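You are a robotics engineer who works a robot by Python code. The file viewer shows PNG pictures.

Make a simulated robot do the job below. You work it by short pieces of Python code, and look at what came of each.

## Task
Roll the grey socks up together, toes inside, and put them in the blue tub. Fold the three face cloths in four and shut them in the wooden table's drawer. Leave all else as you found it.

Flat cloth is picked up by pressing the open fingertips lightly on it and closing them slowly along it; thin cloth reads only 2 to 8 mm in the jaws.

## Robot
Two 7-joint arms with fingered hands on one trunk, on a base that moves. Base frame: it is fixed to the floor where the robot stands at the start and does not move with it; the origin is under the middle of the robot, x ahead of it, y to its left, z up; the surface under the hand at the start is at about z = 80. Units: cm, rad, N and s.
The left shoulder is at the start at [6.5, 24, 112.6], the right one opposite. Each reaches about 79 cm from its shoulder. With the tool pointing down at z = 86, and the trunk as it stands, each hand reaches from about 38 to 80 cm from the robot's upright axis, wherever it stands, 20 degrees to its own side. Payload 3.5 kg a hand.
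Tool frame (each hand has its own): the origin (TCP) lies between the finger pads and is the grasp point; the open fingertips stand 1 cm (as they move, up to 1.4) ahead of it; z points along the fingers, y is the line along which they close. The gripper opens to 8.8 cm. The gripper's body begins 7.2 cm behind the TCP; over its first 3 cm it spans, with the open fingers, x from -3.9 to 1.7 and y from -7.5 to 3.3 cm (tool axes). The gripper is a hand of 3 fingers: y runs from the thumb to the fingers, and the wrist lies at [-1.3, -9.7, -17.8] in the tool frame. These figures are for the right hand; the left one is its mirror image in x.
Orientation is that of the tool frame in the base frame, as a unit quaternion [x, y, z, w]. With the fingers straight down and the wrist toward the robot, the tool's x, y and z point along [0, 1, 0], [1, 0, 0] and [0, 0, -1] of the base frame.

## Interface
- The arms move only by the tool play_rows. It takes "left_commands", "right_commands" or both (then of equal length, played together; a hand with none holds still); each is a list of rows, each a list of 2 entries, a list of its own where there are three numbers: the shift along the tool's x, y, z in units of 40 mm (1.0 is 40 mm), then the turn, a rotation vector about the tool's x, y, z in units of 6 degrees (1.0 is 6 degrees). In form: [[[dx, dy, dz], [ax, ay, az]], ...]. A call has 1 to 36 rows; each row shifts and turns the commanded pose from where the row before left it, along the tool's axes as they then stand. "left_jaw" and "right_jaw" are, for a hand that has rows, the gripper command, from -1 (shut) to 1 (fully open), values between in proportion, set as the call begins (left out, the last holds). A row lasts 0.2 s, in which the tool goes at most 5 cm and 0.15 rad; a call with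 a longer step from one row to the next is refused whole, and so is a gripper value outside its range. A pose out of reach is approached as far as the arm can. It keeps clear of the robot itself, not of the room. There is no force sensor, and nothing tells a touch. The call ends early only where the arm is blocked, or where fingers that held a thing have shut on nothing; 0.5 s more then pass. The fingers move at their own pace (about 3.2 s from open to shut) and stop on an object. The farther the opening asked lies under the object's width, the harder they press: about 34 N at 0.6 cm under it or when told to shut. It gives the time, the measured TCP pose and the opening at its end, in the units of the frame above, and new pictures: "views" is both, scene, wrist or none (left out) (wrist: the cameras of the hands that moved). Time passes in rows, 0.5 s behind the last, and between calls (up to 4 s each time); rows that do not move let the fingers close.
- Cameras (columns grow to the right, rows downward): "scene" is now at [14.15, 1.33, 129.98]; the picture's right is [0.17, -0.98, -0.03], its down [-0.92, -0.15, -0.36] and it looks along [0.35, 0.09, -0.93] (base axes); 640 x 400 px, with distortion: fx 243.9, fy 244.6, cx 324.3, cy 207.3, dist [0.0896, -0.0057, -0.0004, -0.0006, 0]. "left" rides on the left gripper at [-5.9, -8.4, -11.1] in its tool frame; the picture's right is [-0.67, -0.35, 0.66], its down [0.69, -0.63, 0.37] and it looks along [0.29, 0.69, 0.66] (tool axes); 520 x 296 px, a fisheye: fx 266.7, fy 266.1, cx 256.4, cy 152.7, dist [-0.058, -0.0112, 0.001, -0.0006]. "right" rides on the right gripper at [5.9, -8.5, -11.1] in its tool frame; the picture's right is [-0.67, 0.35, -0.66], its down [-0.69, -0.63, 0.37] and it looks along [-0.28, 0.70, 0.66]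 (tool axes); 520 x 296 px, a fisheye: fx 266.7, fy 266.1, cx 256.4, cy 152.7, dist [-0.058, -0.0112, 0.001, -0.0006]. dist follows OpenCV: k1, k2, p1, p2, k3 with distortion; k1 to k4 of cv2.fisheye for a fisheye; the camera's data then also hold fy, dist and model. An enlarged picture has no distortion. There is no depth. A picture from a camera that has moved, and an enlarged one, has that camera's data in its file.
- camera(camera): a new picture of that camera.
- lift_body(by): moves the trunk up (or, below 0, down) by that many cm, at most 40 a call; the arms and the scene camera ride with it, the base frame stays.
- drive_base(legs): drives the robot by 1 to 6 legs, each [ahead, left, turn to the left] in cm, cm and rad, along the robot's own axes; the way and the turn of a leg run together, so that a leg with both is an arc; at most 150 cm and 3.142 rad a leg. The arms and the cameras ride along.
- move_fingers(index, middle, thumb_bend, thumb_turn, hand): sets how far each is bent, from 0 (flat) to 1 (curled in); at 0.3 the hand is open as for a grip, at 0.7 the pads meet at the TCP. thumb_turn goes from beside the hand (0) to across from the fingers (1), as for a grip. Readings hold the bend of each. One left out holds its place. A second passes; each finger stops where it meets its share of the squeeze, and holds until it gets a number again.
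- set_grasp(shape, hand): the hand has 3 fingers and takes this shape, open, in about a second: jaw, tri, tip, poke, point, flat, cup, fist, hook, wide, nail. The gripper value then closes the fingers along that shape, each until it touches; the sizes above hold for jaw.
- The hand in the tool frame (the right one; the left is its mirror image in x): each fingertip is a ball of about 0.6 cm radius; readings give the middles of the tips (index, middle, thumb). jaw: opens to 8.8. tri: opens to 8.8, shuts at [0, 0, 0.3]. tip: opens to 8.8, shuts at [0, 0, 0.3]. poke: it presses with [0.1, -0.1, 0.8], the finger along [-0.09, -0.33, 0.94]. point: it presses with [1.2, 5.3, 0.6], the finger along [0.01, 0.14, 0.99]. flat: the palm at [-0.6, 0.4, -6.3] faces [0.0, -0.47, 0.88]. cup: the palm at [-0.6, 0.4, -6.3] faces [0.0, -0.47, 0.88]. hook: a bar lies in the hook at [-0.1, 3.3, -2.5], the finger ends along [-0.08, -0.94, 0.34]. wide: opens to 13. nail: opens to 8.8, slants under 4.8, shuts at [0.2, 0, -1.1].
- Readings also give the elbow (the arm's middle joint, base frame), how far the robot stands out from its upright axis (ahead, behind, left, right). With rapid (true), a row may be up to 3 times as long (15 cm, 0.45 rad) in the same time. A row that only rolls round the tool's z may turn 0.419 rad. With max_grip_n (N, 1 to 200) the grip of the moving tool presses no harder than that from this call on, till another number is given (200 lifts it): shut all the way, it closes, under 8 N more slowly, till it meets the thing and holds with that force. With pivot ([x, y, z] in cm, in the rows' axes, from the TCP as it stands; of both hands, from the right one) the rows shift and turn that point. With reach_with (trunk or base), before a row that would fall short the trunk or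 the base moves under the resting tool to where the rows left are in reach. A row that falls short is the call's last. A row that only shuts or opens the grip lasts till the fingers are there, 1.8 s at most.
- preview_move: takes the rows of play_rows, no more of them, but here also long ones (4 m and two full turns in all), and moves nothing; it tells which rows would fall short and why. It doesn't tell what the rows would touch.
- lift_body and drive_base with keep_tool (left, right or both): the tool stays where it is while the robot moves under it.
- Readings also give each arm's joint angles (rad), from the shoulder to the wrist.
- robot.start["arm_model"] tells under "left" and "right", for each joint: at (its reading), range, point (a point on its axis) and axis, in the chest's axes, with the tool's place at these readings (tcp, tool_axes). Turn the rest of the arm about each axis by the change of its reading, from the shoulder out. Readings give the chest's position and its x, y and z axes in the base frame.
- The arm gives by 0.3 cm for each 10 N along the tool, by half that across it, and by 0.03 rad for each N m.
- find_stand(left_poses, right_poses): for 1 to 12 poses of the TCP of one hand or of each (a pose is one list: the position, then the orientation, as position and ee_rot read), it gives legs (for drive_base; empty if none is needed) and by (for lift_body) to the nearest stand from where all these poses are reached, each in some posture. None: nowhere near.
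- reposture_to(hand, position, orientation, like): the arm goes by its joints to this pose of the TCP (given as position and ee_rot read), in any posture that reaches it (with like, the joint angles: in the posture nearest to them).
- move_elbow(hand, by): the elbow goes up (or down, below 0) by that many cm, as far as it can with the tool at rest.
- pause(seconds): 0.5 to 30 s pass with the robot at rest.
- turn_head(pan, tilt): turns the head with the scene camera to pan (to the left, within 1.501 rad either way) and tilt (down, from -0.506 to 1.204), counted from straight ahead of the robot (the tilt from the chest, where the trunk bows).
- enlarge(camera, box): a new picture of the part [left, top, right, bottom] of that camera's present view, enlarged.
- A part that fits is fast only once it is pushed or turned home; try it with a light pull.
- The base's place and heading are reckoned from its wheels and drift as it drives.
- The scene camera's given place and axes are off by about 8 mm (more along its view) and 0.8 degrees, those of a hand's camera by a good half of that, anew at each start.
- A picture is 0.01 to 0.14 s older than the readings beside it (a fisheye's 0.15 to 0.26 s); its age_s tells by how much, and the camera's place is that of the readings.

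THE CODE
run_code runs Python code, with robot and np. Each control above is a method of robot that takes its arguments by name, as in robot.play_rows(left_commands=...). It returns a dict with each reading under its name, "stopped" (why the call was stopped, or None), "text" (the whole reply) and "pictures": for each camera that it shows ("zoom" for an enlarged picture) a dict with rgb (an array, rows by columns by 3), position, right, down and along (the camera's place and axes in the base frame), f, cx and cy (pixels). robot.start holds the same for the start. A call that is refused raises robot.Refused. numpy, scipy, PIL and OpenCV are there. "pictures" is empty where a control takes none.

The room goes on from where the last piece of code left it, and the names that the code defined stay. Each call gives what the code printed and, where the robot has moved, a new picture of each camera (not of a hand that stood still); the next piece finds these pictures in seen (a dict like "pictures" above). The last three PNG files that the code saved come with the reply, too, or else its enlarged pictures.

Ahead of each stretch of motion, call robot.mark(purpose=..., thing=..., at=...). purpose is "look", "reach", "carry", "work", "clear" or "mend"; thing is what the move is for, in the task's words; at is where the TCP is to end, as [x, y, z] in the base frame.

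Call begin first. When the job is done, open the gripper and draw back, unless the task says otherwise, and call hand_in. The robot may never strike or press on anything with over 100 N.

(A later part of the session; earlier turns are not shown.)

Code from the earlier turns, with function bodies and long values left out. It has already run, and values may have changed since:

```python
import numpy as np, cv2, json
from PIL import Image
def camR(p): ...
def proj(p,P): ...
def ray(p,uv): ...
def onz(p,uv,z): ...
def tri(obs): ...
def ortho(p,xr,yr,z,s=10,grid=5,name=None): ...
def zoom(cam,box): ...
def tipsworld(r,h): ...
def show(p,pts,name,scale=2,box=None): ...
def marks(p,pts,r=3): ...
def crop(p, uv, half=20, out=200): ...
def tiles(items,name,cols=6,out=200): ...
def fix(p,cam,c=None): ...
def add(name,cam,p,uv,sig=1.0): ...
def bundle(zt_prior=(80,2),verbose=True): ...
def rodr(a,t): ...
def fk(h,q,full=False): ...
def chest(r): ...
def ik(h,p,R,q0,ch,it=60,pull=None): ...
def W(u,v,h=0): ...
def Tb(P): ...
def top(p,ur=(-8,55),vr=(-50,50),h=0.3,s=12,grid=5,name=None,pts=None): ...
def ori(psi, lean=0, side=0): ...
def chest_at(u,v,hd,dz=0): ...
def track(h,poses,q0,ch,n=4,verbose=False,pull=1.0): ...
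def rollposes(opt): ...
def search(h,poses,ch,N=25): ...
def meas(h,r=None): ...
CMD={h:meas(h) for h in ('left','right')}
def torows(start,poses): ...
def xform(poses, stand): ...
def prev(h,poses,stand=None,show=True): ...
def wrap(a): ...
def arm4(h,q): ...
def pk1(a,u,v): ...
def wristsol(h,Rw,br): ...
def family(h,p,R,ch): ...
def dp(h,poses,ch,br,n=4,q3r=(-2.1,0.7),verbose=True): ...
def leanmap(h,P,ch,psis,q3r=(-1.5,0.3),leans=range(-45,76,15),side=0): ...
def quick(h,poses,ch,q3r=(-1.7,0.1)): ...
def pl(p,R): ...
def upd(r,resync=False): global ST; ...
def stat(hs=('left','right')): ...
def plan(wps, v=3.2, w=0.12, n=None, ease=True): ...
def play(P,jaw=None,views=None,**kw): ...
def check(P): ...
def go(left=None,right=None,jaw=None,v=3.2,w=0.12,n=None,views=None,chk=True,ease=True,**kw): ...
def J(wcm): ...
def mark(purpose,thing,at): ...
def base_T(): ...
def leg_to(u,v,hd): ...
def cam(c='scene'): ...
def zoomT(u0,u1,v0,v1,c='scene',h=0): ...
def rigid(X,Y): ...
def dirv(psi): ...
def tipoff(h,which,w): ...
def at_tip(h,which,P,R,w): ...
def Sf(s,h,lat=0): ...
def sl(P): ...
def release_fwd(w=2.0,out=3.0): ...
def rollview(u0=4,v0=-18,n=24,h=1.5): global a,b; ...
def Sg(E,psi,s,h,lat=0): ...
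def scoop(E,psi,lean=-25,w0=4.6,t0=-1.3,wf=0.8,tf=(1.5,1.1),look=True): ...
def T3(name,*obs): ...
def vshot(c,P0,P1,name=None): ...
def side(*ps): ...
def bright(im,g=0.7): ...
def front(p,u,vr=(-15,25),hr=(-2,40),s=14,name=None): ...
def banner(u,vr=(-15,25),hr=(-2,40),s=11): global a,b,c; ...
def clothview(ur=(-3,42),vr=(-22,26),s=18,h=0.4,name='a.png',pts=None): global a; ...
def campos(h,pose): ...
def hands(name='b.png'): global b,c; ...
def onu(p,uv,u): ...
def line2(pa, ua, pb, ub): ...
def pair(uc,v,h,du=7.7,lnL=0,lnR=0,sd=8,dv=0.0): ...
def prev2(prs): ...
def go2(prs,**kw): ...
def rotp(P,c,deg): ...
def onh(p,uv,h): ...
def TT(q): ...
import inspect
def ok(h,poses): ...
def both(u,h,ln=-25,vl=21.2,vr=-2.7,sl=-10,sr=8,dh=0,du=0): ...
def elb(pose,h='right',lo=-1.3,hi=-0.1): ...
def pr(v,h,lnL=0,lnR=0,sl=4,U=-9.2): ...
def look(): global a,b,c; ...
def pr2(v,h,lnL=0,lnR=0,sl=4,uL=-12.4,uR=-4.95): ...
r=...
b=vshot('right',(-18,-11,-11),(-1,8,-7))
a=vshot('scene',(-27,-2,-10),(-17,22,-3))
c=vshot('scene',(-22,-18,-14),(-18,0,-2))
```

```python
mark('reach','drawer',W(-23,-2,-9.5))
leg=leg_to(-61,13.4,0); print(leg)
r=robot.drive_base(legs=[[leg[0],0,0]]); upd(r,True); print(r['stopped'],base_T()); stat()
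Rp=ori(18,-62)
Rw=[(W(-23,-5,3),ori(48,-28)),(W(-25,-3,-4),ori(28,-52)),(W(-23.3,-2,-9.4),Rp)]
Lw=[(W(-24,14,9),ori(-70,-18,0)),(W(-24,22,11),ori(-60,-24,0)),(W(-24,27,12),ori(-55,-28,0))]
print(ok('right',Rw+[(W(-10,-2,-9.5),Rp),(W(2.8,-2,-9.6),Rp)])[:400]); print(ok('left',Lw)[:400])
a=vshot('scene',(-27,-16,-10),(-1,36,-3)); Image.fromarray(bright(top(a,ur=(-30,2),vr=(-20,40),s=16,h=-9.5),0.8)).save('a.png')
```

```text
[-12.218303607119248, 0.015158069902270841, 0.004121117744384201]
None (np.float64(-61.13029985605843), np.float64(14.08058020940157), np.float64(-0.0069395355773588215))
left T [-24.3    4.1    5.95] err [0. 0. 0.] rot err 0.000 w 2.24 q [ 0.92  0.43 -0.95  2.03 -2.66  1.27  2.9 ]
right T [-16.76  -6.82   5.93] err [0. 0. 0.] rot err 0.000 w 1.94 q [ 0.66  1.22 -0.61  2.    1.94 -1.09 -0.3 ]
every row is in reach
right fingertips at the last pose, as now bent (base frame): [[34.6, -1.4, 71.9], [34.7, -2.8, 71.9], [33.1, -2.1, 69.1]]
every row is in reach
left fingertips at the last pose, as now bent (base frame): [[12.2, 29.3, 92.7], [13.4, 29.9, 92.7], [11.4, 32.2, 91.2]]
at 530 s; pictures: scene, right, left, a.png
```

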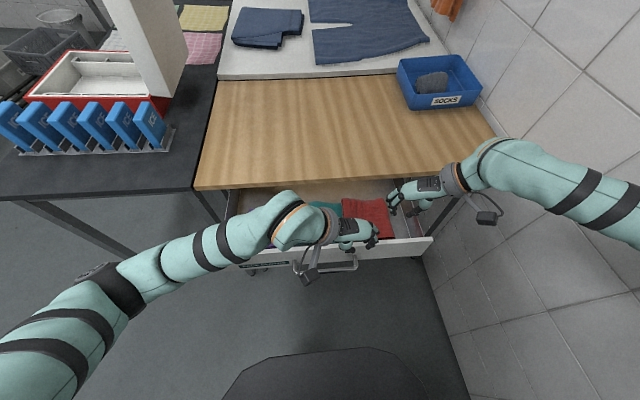

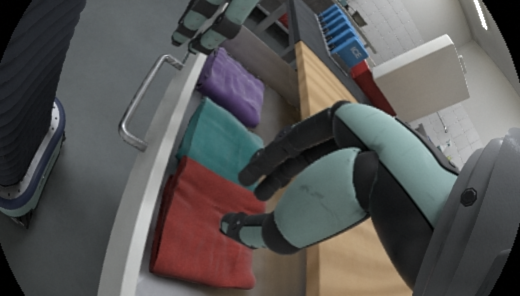

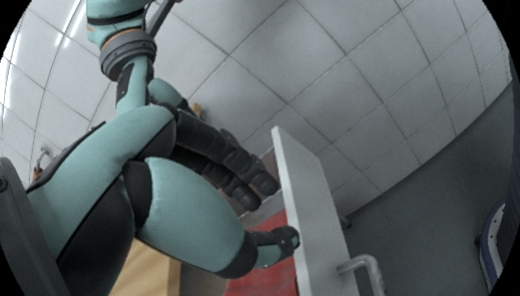

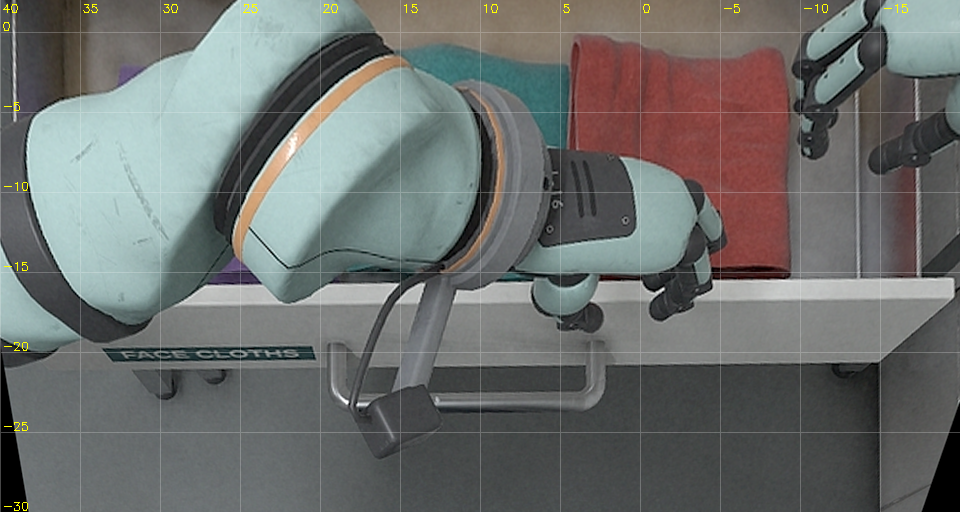

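```python
ch=chest(r); print(Tb(ch[0]).round(1),Tb(r['right_elbow']),r['stands out'])
for pose in [CMD['right']]+Rw+[(W(-21,-3,3),ori(55,-35)),(W(-24,-2,-3),ori(35,-55)),(W(-10,-2,-9.5),Rp)]: print(Tb(pose[0]).round(0),elb(pose,lo=-1.1,hi=0.1))
```

```text
[-58.8  13.8  32.8] [-41.39 -36.17  23.82] [48.0, 26.0, 37.0, 58.0]
[-17.  -7.   6.] [(-0.8, 0.52, -36.7, 27), (-0.4, 0.54, -34.5, 19), (-0.0, 0.55, -25.8, 9)]
[-23.  -5.   3.] [(-0.8, 0.2, -39.4, 26), (-0.4, 0.22, -37.5, 19), (-0.0, 0.23, -26.4, 7)]
[-25.  -3.  -4.] [(-0.8, 0.47, -33.0, 13), (-0.4, -0.03, -25.3, 8), (-0.0, 0.41, -10.0, 6)]
[-23.  -2.  -9.] [(-0.8, 0.21, -25.8, 7), (-0.4, -0.05, -18.0, 5), (-0.0, 0.26, -6.7, 5)]
[-21.  -3.   3.] [(-0.8, -0.22, -38.4, 23), (-0.4, 0.36, -35.7, 16), (-0.0, 0.37, -24.5, 6)]
[-24.  -2.  -3.] [(-0.8, 0.25, -33.4, 13), (-0.4, -0.27, -26.5, 8), (-0.0, 0.48, -12.3, 5)]
[-10.  -2. -10.] [(-0.8, 0.13, -23.5, 6), (-0.4, -0.08, -17.9, 3), (-0.0, 0.13, -10.1, 2)]
at 530 s; pictures: none, as the robot has not moved
```

```python
Rw=[(W(-21,-3,2.5),ori(50,-38)),(W(-24.5,-2.3,-3.5),ori(30,-55)),(W(-23.0,-2,-9.4),Rp)]
mark('reach','drawer',Rw[-1][0])
r=go(left=Lw,right=Rw,v=3.0,w=0.12,jaw={'right':J(1.2),'left':J(6)})
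stat(); print(Tb(r['right_elbow']),r['stands out'],Tb(tipsworld(r,'right')).round(1))
a=vshot('scene',(-27,-16,-10),(-1,36,-3)); Image.fromarray(bright(a['rgb'])).save('a.png')
```

```text
left T [-24.09  26.98  11.99] err [-0.09 -0.   -0.01] rot err 0.005 w 5.79 q [ 0.14  0.79 -0.12  2.5  -2.37  1.13  2.7 ]
right T [-23.05  -1.93  -9.35] err [-0.04  0.08  0.05] rot err 0.005 w 1.23 q [-0.34 -0.13  0.02  1.64  2.57 -0.84 -2.27]
[-66.8   -6.15   4.62] [41.0, 26.0, 52.0, 30.0] [[-22.4  -1.1  -8.5]
 [-22.   -2.5  -8.4]
 [-23.4  -2.1 -10.6]]
at 534 s; pictures: scene, right, left, a.png
```

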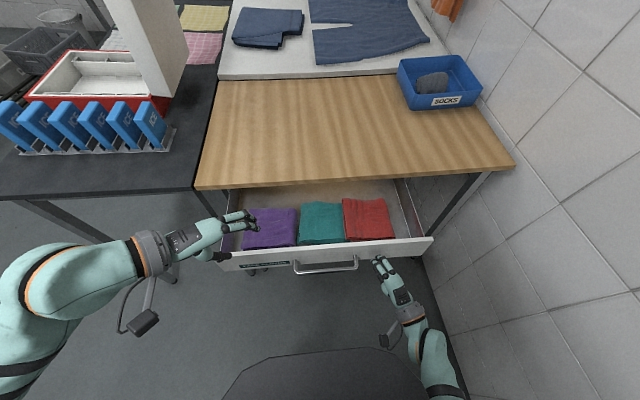

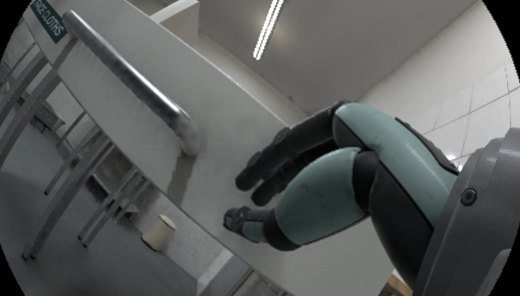

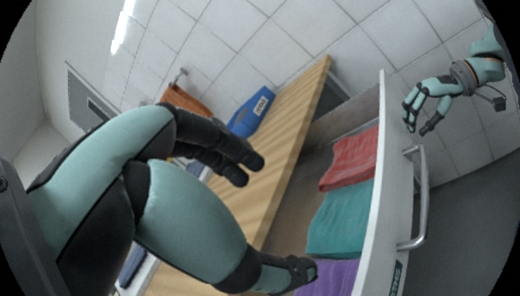

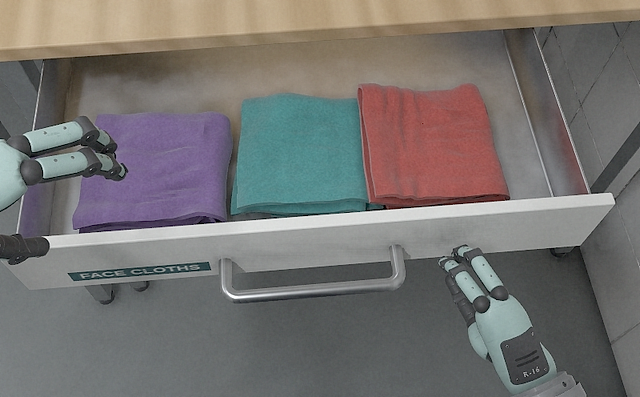

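```python
mark('work','drawer',W(2.0,-2,-9.5))
r=go(right=[(W(-20.8,-2,-9.4),Rp),(W(-17,-2,-9.4),Rp),(W(-4,-2,-9.5),Rp),(W(0.3,-2,-9.6),Rp)],v=[0.8,1.2,1.6,0.9])
stat(); print(Tb(tipsworld(r,'right')).round(2))
a=vshot('scene',(-6,-20,-13),(4,40,0)); Image.fromarray(bright(a['rgb'],0.7)).save('a.png')
c=vshot('left',(-4,-16,-13),(5,38,0)); Image.fromarray(bright(c['rgb'],0.7)).save('b.png')
```

```text
left T [-24.08  26.98  12.01] err [-0.08 -0.01  0.01] rot err 0.005 w 5.79 q [ 0.14  0.79 -0.12  2.5  -2.37  1.13  2.7 ]
right T [ 0.24 -1.98 -9.55] err [-0.05  0.03  0.05] rot err 0.005 w 1.25 q [ 0.43 -0.02  0.2   0.94  2.67 -0.75 -2.4 ]
[[  0.89  -1.19  -8.66]
 [  1.64  -2.56  -8.57]
 [ -0.13  -2.13 -10.81]]
at 538 s; pictures: scene, right, a.png, b.png
```

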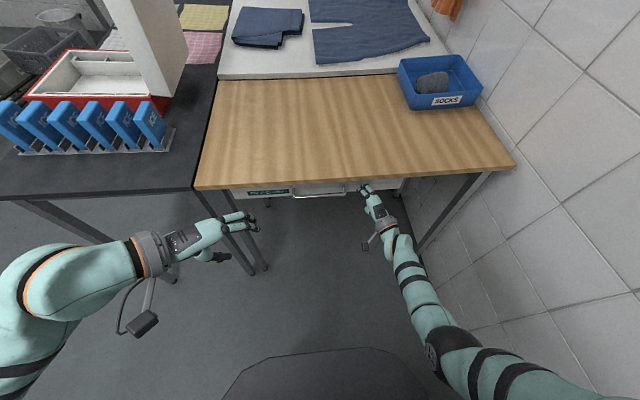

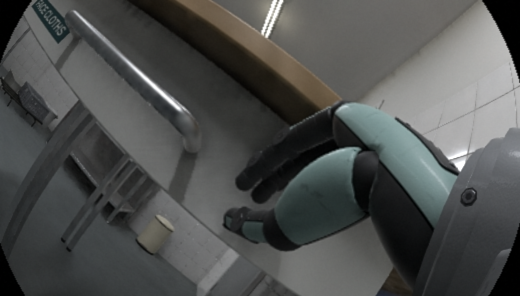

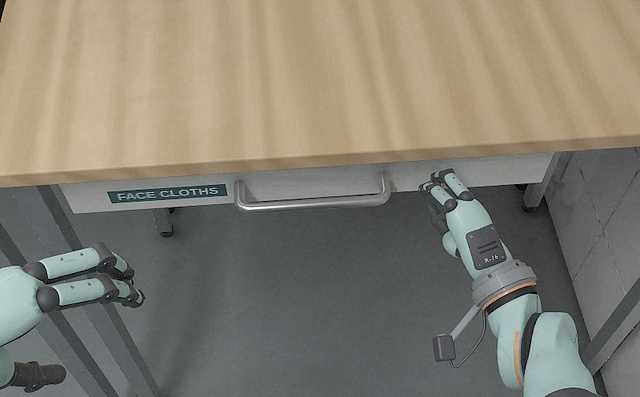

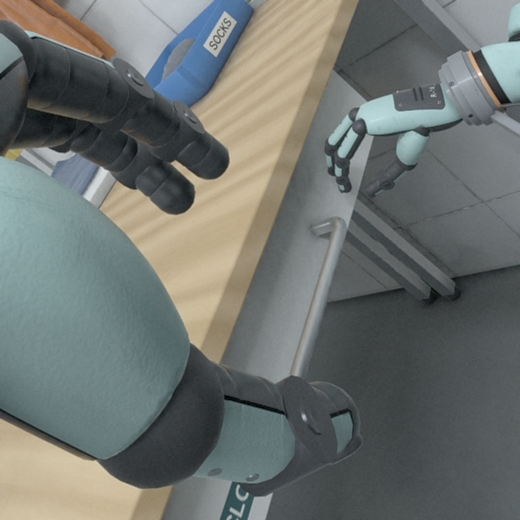

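```python
def barpos():
    z=vshot('scene',(-3,0,-10),(3,22,-6)); return z
z0=barpos()
for uu in (1.3,1.9,2.4,2.9):
    r=go(right=[(W(uu,-2,-9.6),Rp)],n=2)
    e=Tb(np.array(r['right_position']))[0]-uu
    print(uu,round(e,2),Tb(tipsworld(r,'right'))[:,0].round(2))
    if e<-0.3: break
z1=barpos()
Image.fromarray(bright(np.vstack([top(z,ur=(-4,4),vr=(0,22),s=30,h=-8.3,grid=1) for z in (z0,z1)]),0.8)).save('a.png')
```

```text
1.3 -0.06 [1.88 2.26 0.87]
1.9 -0.11 [2.43 2.81 1.41]
2.4 -0.36 [2.68 2.78 1.67]
at 541 s; pictures: scene, right, a.png
```

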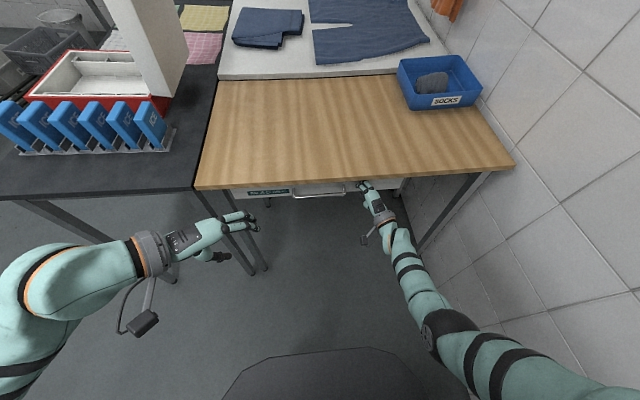

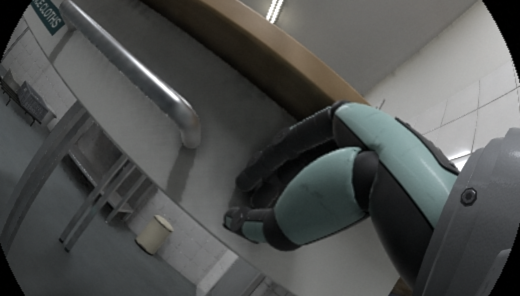

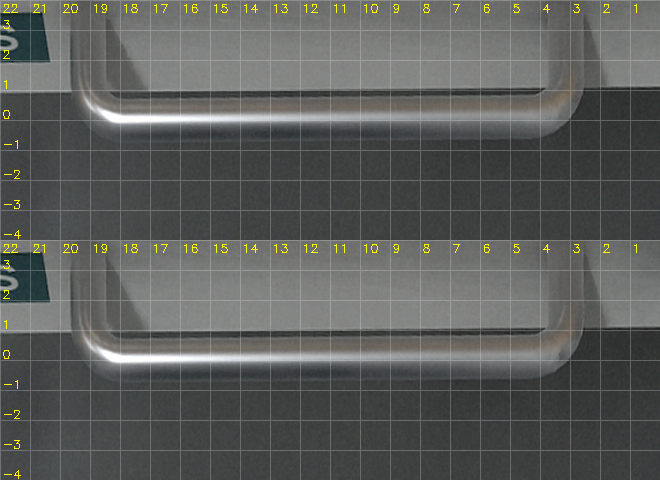

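```python
mark('clear','drawer',W(-15,-4,-6))
r=go(right=[(W(-5,-2.3,-9.4),Rp),(W(-15,-4,-6),ori(18,-58))],v=[1.8,2.6],jaw={'right':1,'left':1})
r=robot.pause(seconds=2); upd(r)
stat()
z2=barpos(); Image.fromarray(bright(np.vstack([top(z,ur=(-4,4),vr=(0,22),s=30,h=-8.3,grid=1) for z in (z1,z2)]),0.8)).save('a.png')
a=vshot('scene',(24,-46,0),(50,-20,7)); Image.fromarray(bright(a['rgb'])).save('b.png')
p=cam('scene'); s0=fix(robot.start['pictures']['scene'],'scene')
Image.fromarray(np.hstack([top(q,ur=(-10,110),vr=(-55,105),s=4,h=0.3,grid=10) for q in (s0,p)])).save('c.png')
```

```text
left T [-24.11  26.96  12.02] err [-0.11 -0.02  0.02] rot err 0.005 w 5.79 q [ 0.14  0.79 -0.12  2.5  -2.37  1.13  2.7 ]
right T [-15.12  -3.96  -5.94] err [-0.11  0.06  0.06] rot err 0.006 w 8.32 q [-0.15  0.07 -0.06  1.72  2.45 -0.43 -2.18]
at 545 s; pictures: scene, right, a.png, b.png, c.png
```

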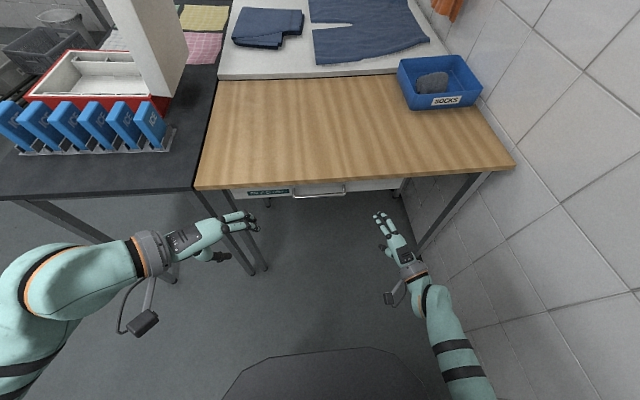

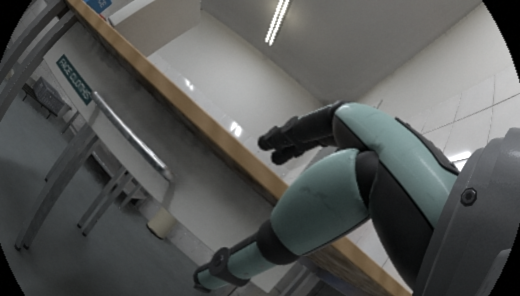

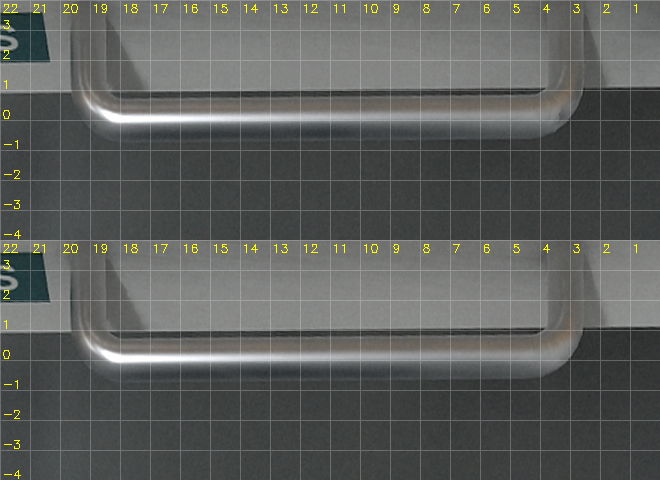

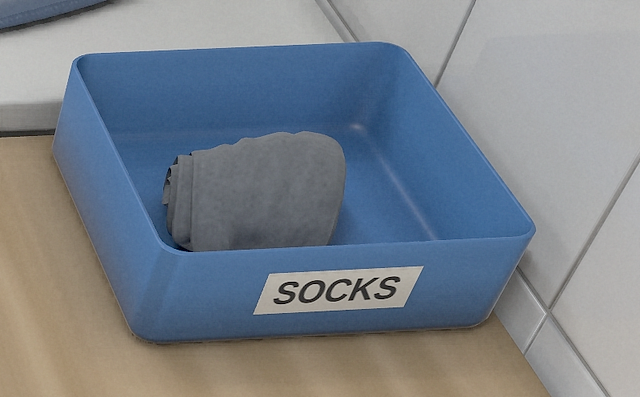

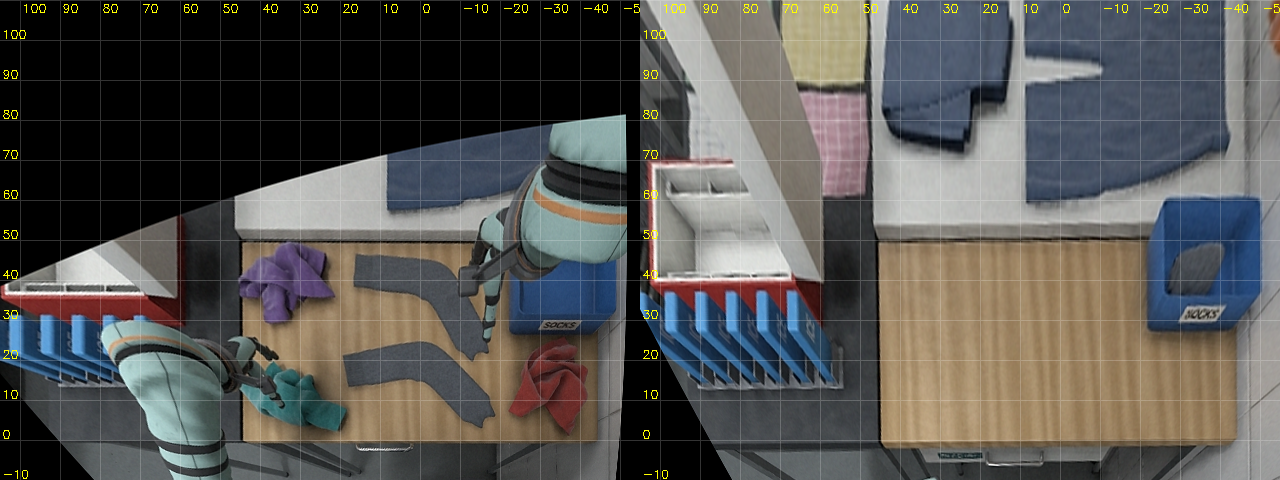

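Request:
hand_in()

```text
Handed in.
```

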